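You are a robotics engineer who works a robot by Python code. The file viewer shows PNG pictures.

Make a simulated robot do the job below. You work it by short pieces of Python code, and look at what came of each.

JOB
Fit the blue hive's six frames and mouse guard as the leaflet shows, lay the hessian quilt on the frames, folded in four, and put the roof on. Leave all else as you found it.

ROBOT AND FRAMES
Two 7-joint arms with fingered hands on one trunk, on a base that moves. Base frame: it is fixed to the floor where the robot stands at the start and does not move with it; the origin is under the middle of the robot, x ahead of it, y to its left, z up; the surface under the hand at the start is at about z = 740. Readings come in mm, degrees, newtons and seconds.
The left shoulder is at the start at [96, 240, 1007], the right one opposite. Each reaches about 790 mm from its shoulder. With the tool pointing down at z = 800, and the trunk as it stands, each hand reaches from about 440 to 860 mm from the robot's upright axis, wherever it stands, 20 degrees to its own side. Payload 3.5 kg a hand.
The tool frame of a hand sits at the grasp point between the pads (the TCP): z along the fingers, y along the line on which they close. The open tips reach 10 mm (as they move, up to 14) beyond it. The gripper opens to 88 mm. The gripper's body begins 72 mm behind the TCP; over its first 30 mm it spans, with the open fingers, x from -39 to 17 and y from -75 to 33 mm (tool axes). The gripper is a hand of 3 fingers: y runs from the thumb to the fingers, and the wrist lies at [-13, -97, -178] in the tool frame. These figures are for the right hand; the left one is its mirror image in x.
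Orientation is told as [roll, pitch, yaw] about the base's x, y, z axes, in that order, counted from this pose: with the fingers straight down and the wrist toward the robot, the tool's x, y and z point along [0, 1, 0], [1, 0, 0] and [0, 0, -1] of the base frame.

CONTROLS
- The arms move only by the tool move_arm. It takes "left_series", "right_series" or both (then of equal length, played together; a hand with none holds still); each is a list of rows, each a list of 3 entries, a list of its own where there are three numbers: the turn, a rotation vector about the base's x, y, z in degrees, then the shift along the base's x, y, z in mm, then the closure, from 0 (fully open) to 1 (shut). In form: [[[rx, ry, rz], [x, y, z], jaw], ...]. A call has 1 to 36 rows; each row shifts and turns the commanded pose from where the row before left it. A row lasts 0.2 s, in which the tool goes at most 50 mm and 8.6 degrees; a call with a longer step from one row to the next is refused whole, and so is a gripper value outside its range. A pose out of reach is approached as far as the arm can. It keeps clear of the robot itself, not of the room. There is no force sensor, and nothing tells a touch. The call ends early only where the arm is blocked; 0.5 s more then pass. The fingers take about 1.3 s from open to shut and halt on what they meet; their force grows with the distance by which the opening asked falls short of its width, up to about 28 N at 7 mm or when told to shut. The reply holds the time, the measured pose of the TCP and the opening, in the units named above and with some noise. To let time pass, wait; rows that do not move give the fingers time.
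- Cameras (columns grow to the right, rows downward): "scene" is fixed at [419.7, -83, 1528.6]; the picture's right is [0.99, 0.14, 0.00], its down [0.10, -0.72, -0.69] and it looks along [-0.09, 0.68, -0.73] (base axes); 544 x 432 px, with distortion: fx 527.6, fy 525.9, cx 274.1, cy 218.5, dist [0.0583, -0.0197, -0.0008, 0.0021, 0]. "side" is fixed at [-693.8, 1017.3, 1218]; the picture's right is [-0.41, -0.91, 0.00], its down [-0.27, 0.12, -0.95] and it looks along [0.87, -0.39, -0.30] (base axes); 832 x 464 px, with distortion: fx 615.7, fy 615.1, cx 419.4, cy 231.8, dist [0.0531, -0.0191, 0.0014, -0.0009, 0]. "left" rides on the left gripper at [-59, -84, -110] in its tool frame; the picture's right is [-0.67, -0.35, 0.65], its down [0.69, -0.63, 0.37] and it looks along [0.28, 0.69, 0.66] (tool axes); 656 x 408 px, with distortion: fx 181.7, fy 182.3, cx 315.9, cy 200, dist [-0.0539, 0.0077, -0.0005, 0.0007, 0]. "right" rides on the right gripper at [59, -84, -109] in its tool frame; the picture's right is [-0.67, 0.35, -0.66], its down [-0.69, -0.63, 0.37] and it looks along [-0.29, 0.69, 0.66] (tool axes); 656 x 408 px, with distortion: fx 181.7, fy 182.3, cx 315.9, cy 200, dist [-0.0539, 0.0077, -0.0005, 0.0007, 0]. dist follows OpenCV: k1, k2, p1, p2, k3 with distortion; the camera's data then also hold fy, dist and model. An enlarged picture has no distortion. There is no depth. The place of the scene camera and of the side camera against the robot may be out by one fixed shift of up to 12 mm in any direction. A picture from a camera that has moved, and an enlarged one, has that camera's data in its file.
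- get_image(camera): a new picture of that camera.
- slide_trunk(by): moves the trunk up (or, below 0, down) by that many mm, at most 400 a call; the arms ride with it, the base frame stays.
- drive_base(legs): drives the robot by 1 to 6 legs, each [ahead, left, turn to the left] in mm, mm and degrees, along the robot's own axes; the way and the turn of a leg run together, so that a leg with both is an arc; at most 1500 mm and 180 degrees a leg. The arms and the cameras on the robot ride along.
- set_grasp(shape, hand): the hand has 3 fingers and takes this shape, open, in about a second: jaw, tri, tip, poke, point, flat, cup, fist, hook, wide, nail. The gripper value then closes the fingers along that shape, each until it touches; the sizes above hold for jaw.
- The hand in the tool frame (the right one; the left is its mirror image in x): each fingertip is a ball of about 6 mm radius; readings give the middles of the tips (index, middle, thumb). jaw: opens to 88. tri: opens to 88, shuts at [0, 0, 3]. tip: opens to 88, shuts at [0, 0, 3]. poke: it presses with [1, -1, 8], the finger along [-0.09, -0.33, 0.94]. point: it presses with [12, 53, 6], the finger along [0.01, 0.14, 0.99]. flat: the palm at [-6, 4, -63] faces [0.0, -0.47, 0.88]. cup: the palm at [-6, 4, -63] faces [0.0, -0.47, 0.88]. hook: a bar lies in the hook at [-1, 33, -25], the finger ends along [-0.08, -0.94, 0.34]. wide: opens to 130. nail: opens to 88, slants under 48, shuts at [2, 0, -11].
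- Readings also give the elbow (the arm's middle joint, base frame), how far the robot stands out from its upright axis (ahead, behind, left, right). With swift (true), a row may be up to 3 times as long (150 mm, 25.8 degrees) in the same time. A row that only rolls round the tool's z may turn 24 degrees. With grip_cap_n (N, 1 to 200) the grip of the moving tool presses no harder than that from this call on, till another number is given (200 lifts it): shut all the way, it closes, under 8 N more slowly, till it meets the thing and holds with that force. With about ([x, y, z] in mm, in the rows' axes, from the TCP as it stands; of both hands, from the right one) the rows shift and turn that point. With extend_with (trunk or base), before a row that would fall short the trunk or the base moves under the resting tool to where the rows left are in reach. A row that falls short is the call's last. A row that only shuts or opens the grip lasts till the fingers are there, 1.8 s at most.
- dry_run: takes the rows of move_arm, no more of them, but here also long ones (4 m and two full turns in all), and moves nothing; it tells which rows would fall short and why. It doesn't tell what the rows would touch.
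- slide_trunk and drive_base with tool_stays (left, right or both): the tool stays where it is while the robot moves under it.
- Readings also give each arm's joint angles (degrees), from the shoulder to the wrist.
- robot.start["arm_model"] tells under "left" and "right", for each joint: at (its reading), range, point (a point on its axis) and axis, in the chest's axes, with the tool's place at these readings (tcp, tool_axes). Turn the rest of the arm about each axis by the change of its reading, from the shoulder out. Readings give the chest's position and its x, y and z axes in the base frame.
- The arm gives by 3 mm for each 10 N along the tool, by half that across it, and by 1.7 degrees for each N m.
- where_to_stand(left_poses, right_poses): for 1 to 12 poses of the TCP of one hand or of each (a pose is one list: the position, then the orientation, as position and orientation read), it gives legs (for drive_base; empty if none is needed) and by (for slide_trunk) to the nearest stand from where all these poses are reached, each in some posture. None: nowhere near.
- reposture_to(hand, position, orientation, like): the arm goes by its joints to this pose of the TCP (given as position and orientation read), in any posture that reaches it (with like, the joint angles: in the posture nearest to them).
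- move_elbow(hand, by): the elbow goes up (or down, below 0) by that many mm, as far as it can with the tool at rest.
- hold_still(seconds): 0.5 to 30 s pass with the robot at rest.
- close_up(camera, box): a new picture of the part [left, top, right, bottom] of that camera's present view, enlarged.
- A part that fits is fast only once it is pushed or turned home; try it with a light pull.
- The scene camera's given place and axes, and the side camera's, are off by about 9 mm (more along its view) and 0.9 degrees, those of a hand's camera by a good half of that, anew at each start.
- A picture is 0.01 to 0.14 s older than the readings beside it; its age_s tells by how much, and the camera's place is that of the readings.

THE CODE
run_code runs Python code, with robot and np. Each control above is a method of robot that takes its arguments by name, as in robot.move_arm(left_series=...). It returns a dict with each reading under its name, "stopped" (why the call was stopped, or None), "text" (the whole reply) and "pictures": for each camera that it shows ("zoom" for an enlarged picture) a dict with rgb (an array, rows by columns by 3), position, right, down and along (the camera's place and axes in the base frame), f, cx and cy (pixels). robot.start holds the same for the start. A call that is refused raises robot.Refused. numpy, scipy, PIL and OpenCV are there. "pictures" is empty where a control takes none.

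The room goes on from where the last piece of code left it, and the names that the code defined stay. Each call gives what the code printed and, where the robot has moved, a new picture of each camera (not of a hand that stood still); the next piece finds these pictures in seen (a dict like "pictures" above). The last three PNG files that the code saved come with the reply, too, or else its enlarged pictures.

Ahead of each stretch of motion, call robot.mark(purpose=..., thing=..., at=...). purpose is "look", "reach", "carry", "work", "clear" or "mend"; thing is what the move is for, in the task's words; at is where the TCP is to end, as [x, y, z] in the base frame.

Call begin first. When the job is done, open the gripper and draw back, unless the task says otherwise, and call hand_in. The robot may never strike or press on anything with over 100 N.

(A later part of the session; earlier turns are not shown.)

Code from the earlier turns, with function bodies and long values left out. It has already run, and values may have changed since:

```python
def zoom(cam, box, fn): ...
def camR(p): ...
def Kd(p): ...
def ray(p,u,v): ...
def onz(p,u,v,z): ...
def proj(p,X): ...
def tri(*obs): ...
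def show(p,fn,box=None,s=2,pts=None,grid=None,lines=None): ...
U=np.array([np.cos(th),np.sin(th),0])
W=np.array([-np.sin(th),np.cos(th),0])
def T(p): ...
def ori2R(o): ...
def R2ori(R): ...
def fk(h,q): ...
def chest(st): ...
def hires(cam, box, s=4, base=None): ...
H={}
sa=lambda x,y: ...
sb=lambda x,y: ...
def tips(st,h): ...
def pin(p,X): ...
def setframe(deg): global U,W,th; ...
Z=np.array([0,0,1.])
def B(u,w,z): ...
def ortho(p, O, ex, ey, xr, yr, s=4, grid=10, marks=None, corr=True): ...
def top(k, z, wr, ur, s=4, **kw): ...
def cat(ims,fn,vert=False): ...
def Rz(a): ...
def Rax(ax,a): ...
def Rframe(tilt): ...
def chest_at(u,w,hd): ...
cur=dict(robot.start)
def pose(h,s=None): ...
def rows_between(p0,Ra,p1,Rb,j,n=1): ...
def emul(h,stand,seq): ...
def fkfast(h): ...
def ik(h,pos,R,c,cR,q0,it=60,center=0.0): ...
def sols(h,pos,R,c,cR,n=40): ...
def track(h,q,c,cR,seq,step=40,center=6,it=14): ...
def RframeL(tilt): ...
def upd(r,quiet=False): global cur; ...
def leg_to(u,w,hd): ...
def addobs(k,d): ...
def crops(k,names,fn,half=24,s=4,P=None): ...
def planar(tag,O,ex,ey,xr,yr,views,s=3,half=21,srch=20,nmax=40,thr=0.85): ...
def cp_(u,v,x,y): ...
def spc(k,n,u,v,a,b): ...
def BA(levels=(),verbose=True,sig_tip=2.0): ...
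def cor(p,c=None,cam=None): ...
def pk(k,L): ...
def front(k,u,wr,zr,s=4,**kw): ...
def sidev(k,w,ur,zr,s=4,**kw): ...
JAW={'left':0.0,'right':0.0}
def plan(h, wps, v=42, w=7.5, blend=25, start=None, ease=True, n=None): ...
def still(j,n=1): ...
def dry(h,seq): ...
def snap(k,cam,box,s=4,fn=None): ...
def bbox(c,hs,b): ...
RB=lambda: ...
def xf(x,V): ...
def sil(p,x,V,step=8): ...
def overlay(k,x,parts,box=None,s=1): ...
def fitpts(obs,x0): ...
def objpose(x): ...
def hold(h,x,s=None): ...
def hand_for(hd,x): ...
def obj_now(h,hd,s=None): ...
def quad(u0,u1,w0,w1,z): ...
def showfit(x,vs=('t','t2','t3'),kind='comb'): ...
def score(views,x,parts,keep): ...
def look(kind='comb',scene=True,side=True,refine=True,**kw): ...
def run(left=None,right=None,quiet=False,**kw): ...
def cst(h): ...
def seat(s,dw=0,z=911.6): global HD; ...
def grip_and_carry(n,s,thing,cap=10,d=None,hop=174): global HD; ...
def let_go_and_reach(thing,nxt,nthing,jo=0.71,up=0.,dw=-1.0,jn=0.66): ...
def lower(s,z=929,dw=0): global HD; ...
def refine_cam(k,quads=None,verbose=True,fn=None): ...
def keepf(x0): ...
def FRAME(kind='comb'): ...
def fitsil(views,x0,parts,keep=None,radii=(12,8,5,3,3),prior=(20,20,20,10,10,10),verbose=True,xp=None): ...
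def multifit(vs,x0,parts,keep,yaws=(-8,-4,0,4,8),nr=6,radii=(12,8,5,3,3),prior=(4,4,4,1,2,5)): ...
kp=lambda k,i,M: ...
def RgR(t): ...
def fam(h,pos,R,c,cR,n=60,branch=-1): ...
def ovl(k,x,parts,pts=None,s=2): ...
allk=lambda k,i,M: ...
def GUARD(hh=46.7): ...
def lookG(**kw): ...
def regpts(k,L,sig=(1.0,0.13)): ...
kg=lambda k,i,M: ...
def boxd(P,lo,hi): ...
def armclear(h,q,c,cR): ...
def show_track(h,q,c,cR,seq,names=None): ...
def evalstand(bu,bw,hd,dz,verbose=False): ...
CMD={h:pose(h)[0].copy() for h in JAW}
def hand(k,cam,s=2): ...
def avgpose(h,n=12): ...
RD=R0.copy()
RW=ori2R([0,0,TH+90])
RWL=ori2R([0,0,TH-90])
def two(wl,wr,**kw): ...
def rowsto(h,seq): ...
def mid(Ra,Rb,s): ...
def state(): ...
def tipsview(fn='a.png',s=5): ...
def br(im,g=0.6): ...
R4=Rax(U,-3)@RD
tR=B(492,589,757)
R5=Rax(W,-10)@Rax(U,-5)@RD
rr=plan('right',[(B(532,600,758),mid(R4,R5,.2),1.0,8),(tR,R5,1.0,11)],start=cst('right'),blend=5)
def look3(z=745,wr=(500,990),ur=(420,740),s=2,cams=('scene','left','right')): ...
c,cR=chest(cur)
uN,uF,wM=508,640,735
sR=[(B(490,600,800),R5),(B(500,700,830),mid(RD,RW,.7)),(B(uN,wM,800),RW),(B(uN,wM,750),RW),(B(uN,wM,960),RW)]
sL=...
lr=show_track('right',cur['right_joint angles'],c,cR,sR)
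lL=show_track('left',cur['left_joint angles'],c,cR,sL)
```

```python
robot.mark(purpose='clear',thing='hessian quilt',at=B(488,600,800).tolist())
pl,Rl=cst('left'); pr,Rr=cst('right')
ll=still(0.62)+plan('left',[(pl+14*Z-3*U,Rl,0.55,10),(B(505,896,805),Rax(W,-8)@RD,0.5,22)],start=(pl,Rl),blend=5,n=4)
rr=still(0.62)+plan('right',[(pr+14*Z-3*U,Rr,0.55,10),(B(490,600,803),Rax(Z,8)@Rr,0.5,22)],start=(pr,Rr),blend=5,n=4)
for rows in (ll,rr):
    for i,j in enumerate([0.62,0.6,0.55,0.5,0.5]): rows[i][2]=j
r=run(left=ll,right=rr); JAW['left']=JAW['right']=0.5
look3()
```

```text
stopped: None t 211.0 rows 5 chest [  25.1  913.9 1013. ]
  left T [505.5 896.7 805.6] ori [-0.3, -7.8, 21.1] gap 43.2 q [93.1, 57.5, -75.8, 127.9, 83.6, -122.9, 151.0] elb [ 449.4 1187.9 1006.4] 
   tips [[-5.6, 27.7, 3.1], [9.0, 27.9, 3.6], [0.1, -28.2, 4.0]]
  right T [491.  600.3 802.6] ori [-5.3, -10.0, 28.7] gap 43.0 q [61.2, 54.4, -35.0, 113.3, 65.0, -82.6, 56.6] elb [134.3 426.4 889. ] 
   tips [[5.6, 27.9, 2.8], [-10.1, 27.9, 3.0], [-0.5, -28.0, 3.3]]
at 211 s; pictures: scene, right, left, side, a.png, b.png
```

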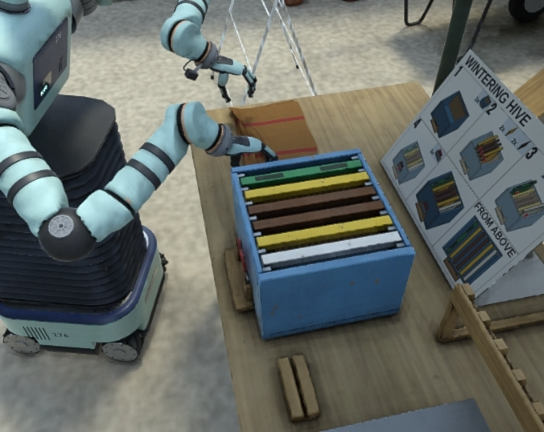

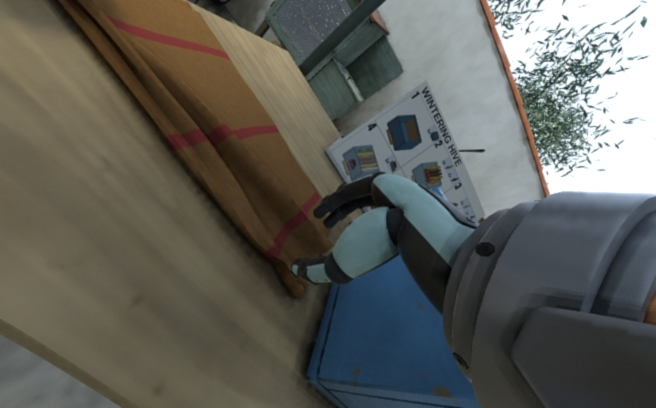

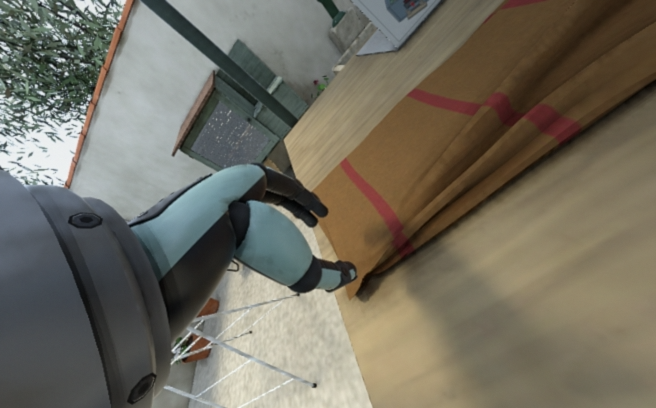

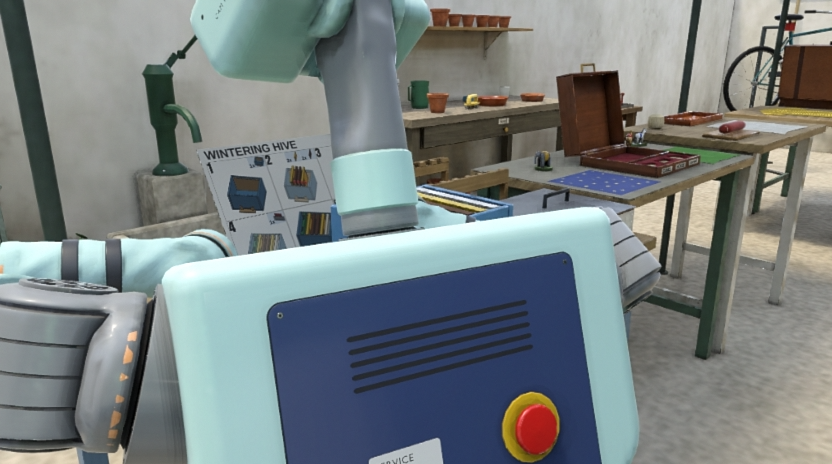

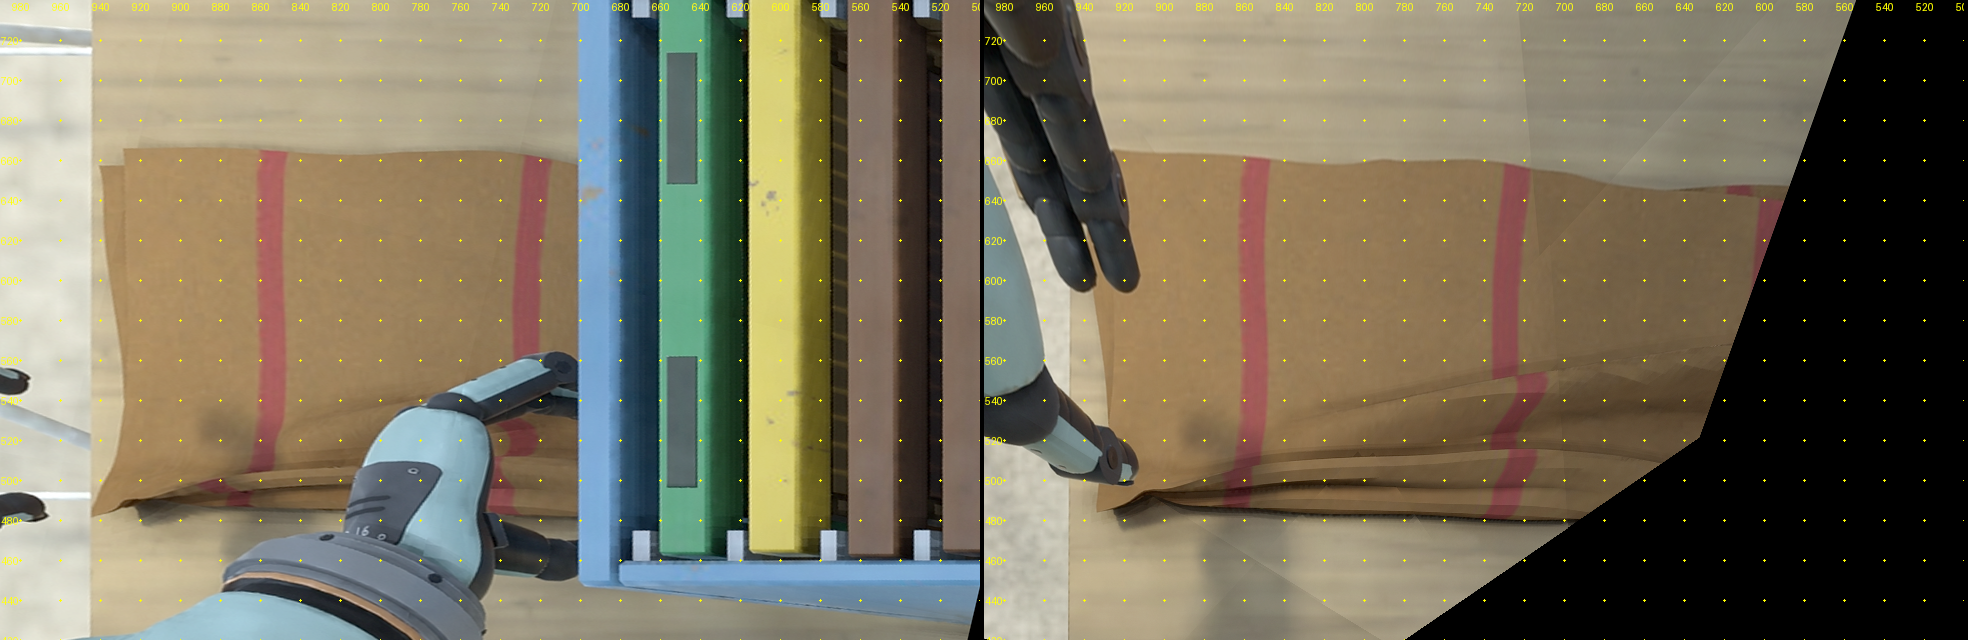

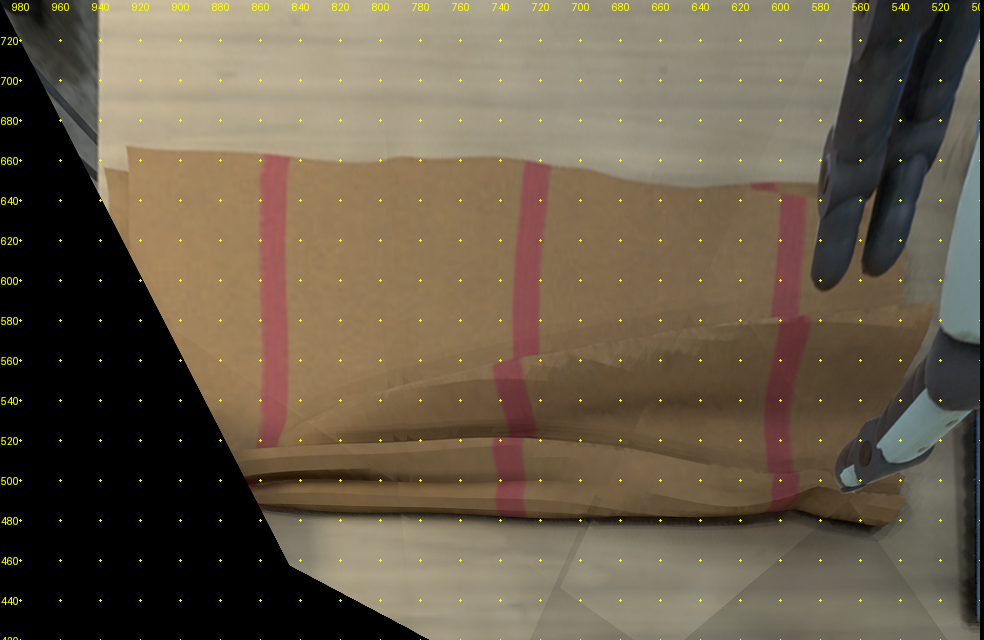

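```python
uN,uF,wM=504,633,736; JO=0.46
robot.mark(purpose='reach',thing='hessian quilt',at=B(uN,wM,750).tolist())
ll,rr=two([(B(610,790,815),mid(RD,RWL,.78),JO),(B(uF,wM,790),RWL,JO),(B(uF,wM,766),RWL,JO,14)],[(B(500,705,812),mid(RD,RW,.78),JO),(B(uN,wM,790),RW,JO),(B(uN,wM,766),RW,JO,14)],blend=[30,10])
print(len(ll)); t=robot.dry_run(left_series=ll,right_series=rr)['text']; print(t)
if 'every row' in t:
    r=run(left=ll,right=rr,grip_cap_n=15); JAW['left']=JAW['right']=JO
    state(); look3()
```

```text
15
every row is in reach
left fingertips at the last pose, as now bent (base frame): [[335.0, 885.0, 763.0], [348.0, 890.0, 763.0], [319.0, 939.0, 763.0]]
right fingertips at the last pose, as now bent (base frame): [[192.0, 892.0, 763.0], [206.0, 897.0, 763.0], [217.0, 841.0, 763.0]]
stopped: None t 214.9 rows 15 chest [  25.6  912.4 1013.8]
  left T [631.6 736.1 764.1] ori [-0.2, 0.0, -69.1] gap 47.0 q [92.3, 26.3, -54.2, 43.2, 114.6, -74.1, -24.2] elb [ 439.6 1039.   952.3] 
   tips [[-4.4, 29.8, 2.9], [9.1, 29.7, 2.4], [0.3, -30.7, 3.2]]
  right T [502.7 736.7 767.6] ori [0.2, 0.1, 110.9] gap 46.3 q [80.6, 31.1, -44.0, 71.4, 124.4, -100.1, -29.4] elb [250.4 526.5 903.9] 
   tips [[4.7, 28.7, 2.5], [-10.2, 29.1, 3.5], [0.2, -29.9, 3.2]]
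left cam-tcp [632.6 734.2 764.7] cmd [632.6 736.  765.4] tips [[627.2, 706.3, 761.2], [640.7, 706.4, 761.7], [631.8, 766.8, 760.9]]
right cam-tcp [503.2 736.4 767. ] cmd [503.6 736.2 766.5] tips [[498.0, 765.4, 765.1], [512.9, 765.8, 764.0], [502.5, 706.8, 764.5]]
at 215 s; pictures: scene, right, left, side, a.png, b.png
```

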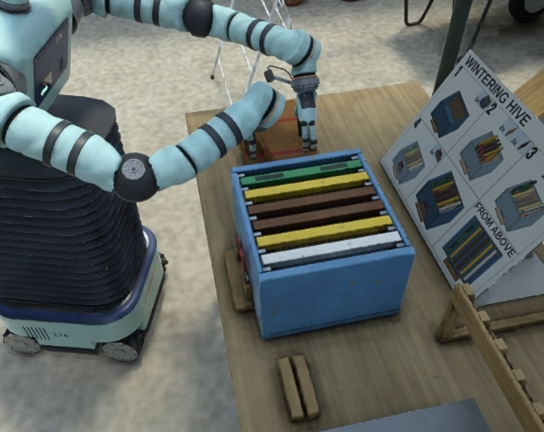

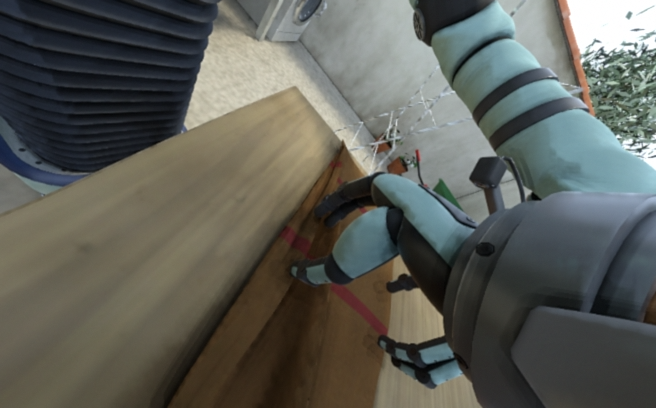

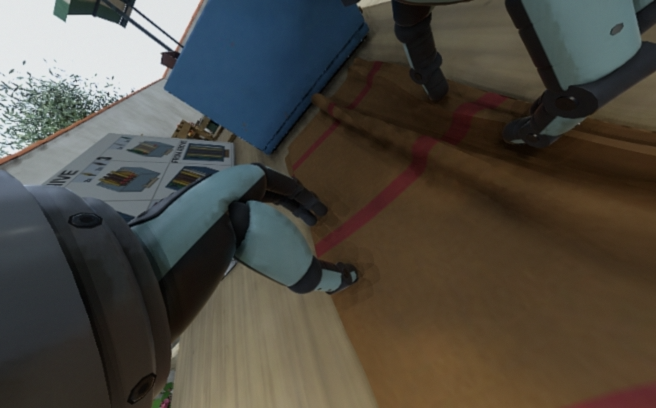

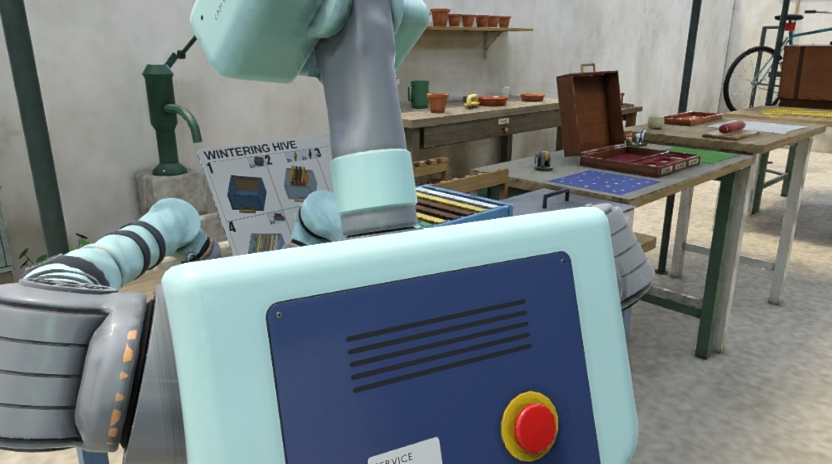

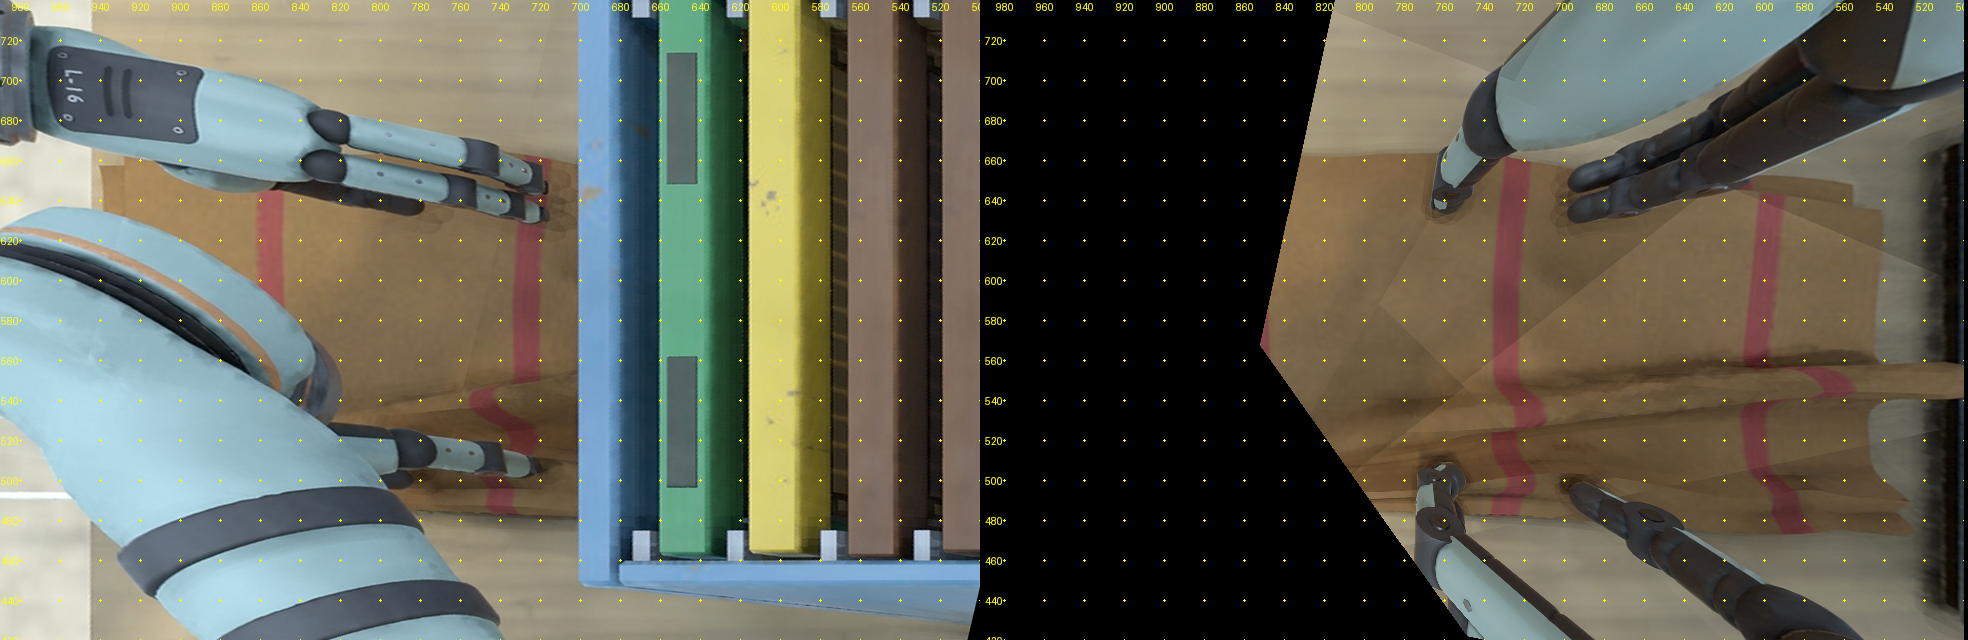

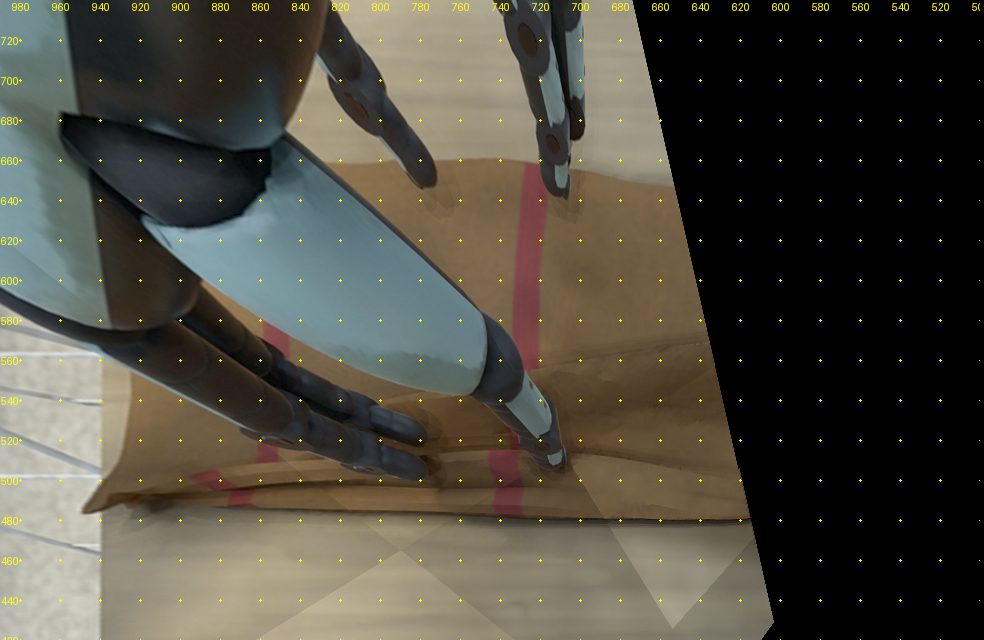

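```python
robot.mark(purpose='work',thing='hessian quilt',at=B(uN,wM,749.5).tolist())
dl=B(630.5,736.5,749.3)-B(632.2,735.4,764.7); dr=B(504,736,749.5)-B(503.2,736.4,767.0)
ll=[[[0,0,0],(dl*f).tolist(),JO] for f in (0.45,0.35,0.2)]; rr=[[[0,0,0],(dr*f).tolist(),JO] for f in (0.45,0.35,0.2)]
r=run(left=ll,right=rr,grip_cap_n=15)
state(); tipsview()
```

```text
stopped: None t 216.0 rows 3 chest [  25.6  912.3 1014.2]
  left T [630.6 736.4 751.9] ori [-0.1, 0.0, -69.1] gap 47.1 q [90.8, 26.1, -54.1, 43.4, 113.6, -72.8, -25.3] elb [ 438.9 1042.5  943.6] 
   tips [[-4.4, 29.8, 2.9], [9.1, 29.7, 2.4], [0.3, -30.7, 3.2]]
  right T [504.3 735.1 750.6] ori [0.1, 0.1, 110.9] gap 47.0 q [79.1, 30.1, -44.0, 70.1, 122.6, -98.9, -31.6] elb [248.6 532.5 897.8] 
   tips [[4.7, 28.7, 2.5], [-10.2, 29.1, 3.5], [0.2, -29.6, 2.1]]
left cam-tcp [631.  737.1 751.8] cmd [630.8 736.9 750.6] tips [[626.2, 706.6, 749.0], [639.7, 706.7, 749.5], [630.9, 767.1, 748.7]]
right cam-tcp [502.6 734.4 751. ] cmd [504.4 735.6 749.5] tips [[499.5, 763.8, 748.1], [514.4, 764.2, 747.0], [504.1, 705.5, 748.6]]
at 216 s; pictures: scene, right, left, side, a.png
```

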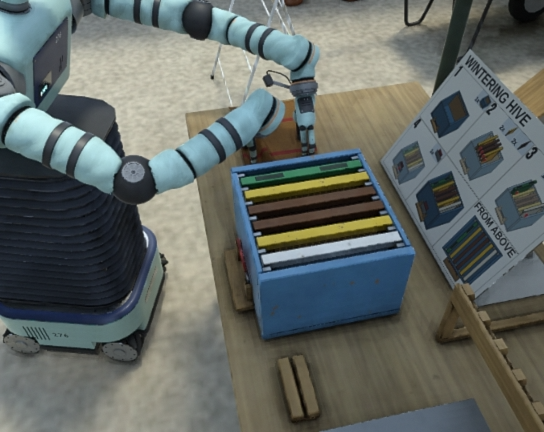

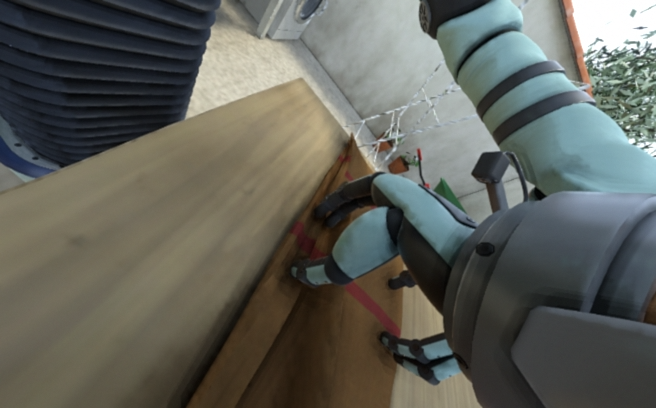

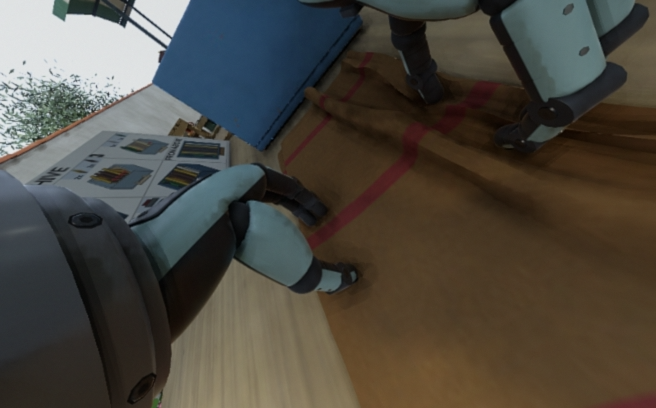

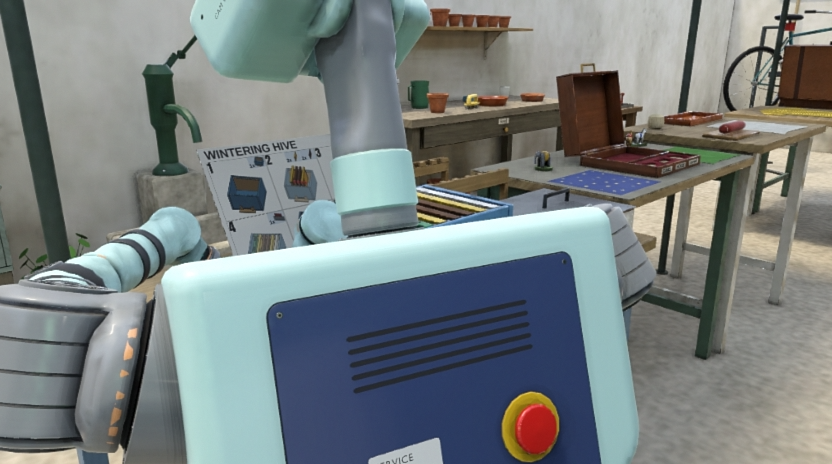

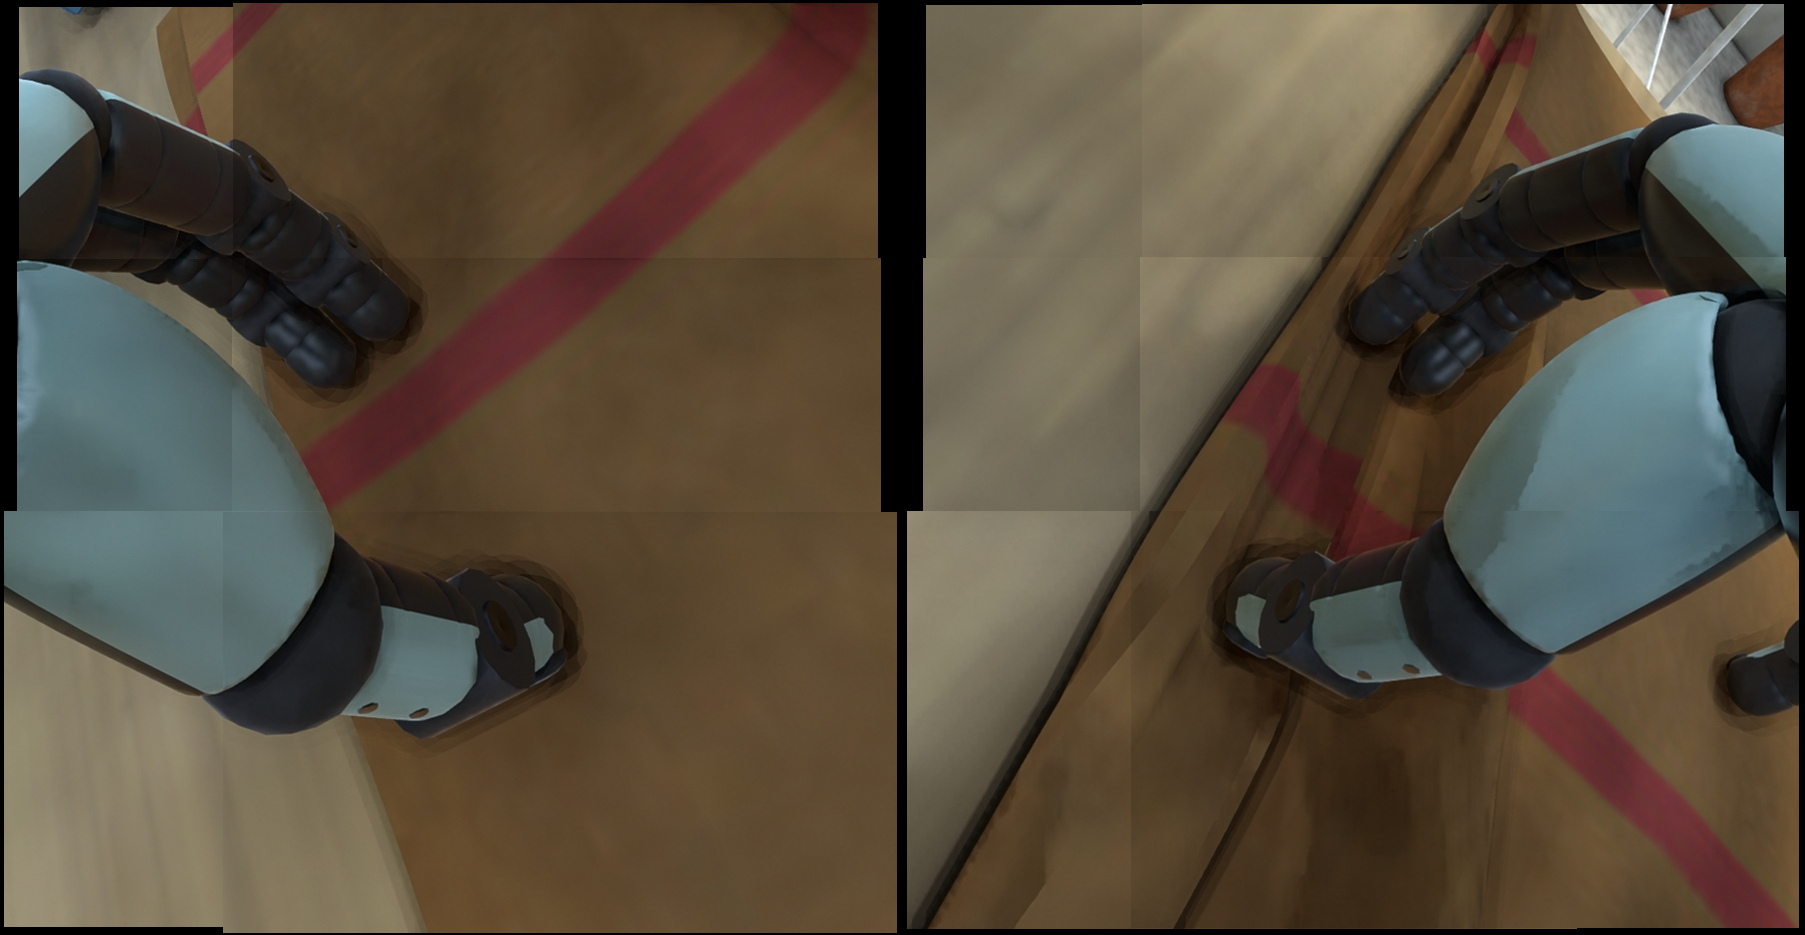

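```python
ll=[[[0,0,0],(-1.6*Z).tolist(),JO]]+still(1.0,2); rr=[[[0,0,0],(0.6*W).tolist(),JO]]+still(1.0,2)
r=run(left=ll,right=rr,grip_cap_n=15); JAW['left']=JAW['right']=1.0
state(); tipsview()
snap('e2','left',[230,20,420,200],5); snap('qc','scene',[220,90,340,180],6)
cat([br(H['e2']['rgb']),br(H['qc']['rgb'],0.8)],'b.png')
```

```text
stopped: None t 217.1 rows 3 chest [  24.8  914.1 1013.6]
  left T [631.4 737.1 751.9] ori [-0.2, 0.0, -69.1] gap 31.1 q [90.9, 25.7, -54.0, 42.5, 113.8, -73.0, -25.8] elb [ 435.6 1038.4  945.8] 
   tips [[-4.5, 19.9, 4.0], [9.3, 20.7, 3.2], [0.4, -23.6, 2.9]]
  right T [502.2 737.8 751.1] ori [0.1, 0.1, 110.9] gap 31.5 q [79.2, 29.9, -44.0, 69.9, 122.5, -98.9, -31.7] elb [248.2 534.  893.6] 
   tips [[5.0, 18.9, 2.8], [-8.8, 19.3, 2.6], [0.1, -24.0, 3.0]]
left cam-tcp [632.4 735.8 752. ] cmd [631.  737.  749.9] tips [[626.9, 717.2, 747.9], [640.7, 716.4, 748.7], [631.8, 760.7, 749.0]]
right cam-tcp [503.1 735.8 752. ] cmd [503.7 736.7 750. ] tips [[497.2, 756.7, 748.3], [511.0, 757.1, 748.5], [502.1, 713.8, 748.1]]
at 219 s; pictures: scene, right, left, side, a.png, b.png
```

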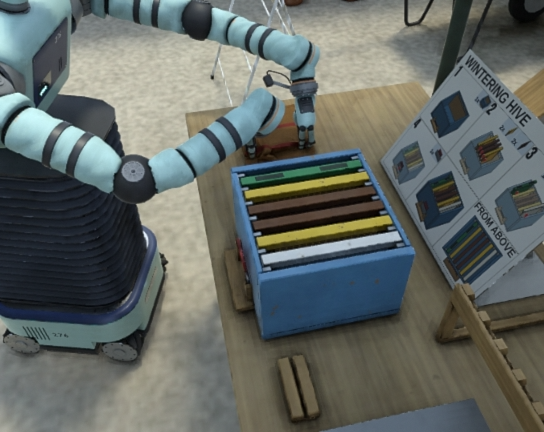

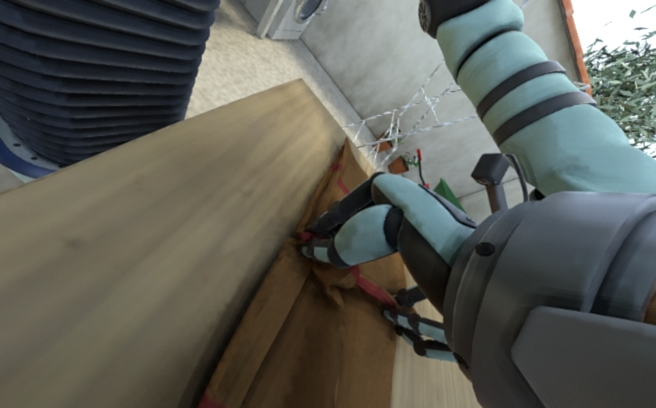

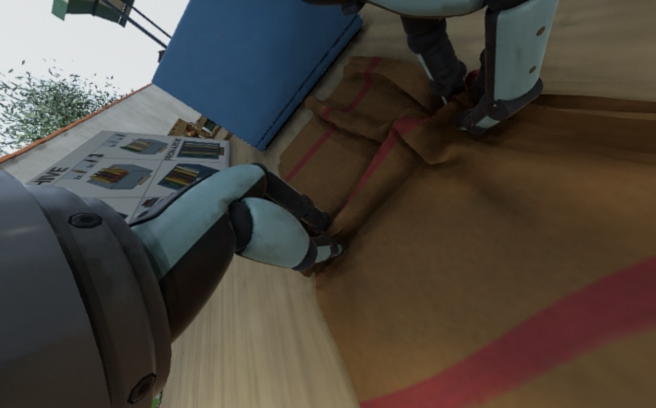

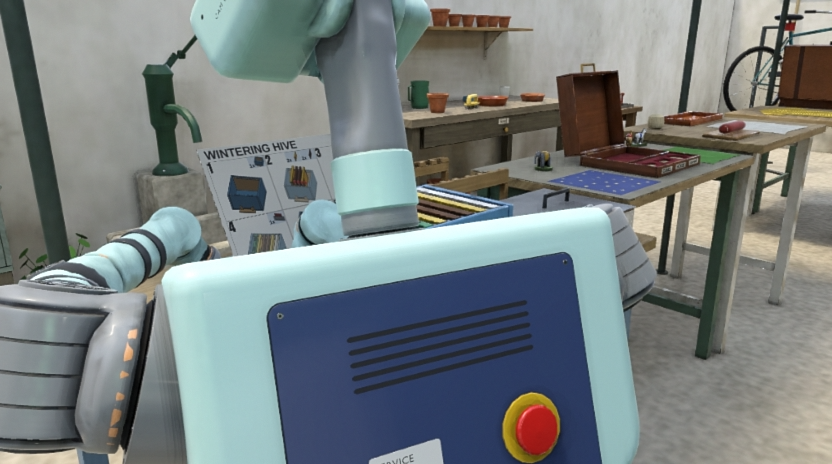

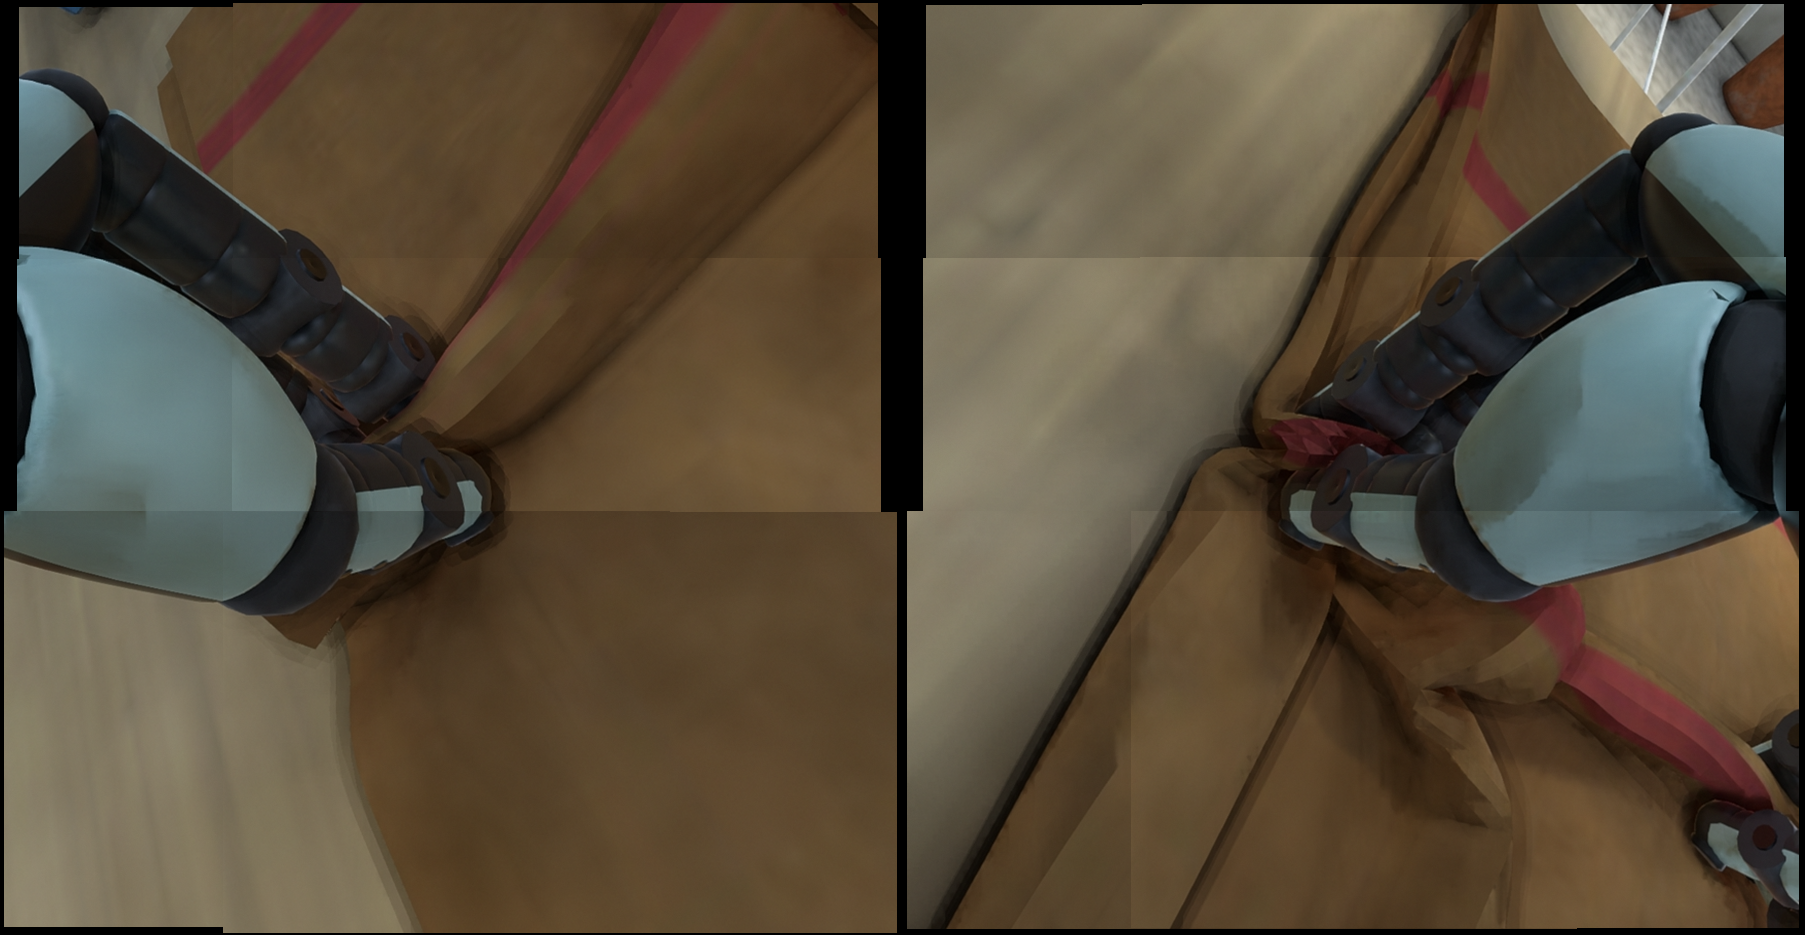

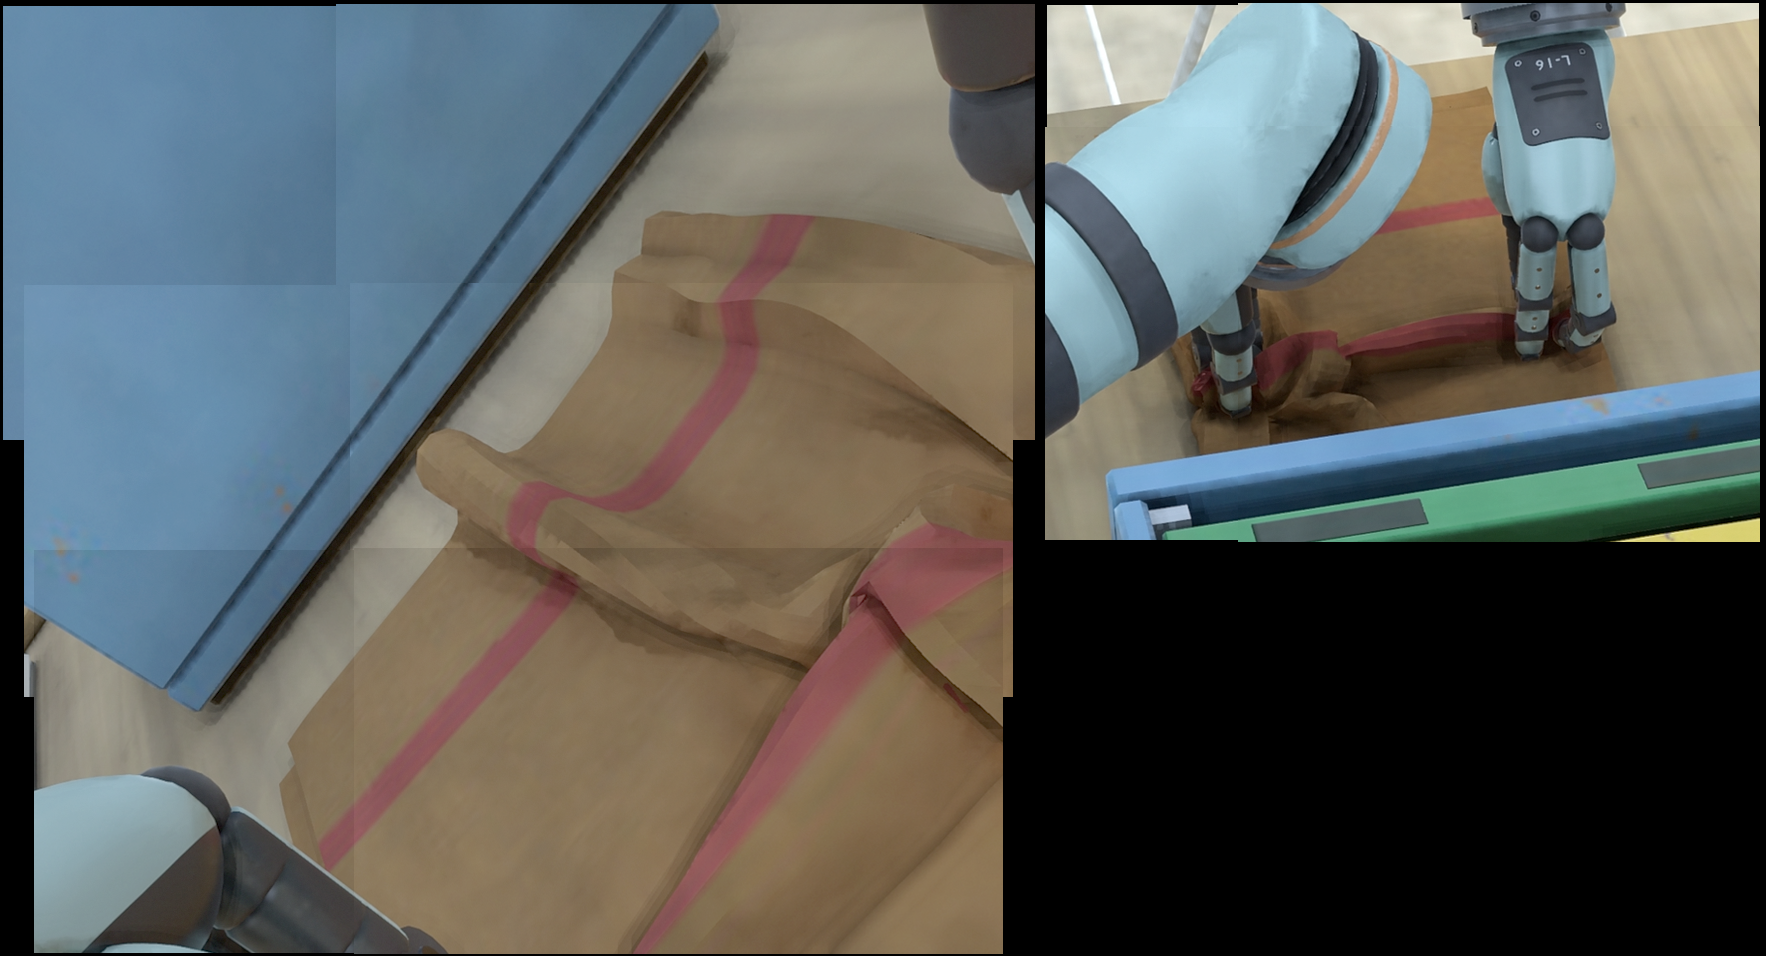

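```python
robot.mark(purpose='work',thing='hessian quilt',at=B(495,736,960).tolist())
dz=(3,8,12,14,12); du=(0,0,1.5,2,1.5)
ll=[[[0,0,0],(a*Z+0.3*b*U).tolist(),1.0] for a,b in zip(dz,du)]; rr=[[[0,0,0],(a*Z-1.3*b*U).tolist(),1.0] for a,b in zip(dz,du)]
r=run(left=ll,right=rr)
state(); tipsview()
snap('e2','left',[230,20,520,400],3); snap('qc','scene',[220,70,340,180],6)
cat([br(H['e2']['rgb']),br(H['qc']['rgb'],0.8)],'b.png')
```

```text
stopped: None t 220.8 rows 5 chest [  24.8  913.2 1014.1]
  left T [632.8 737.3 798.4] ori [-0.2, 0.0, -69.1] gap 0.1 q [95.0, 28.9, -55.6, 46.1, 117.3, -76.4, -20.6] elb [ 442.6 1045.1  970.8] 
   tips [[-6.3, 2.4, 4.5], [11.1, 0.6, 1.4], [-0.6, -8.0, 2.6]]
  right T [499.3 735.7 799.5] ori [0.1, 0.1, 110.9] gap 0.0 q [83.0, 33.1, -43.8, 74.1, 127.5, -101.9, -25.5] elb [251.5 521.  923.2] 
   tips [[4.4, 0.8, 3.1], [-10.0, 2.8, 2.5], [-2.2, -9.7, 3.0]]
left cam-tcp [632.3 737.3 798.6] cmd [632.6 737.1 798.7] tips [[626.4, 734.8, 793.9], [643.9, 736.7, 797.0], [632.1, 745.3, 795.8]]
right cam-tcp [499.9 734.5 799.6] cmd [497.8 736.4 799.1] tips [[494.8, 736.5, 796.4], [509.2, 738.5, 797.0], [501.5, 726.0, 796.5]]
at 221 s; pictures: scene, right, left, side, a.png, b.png
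```

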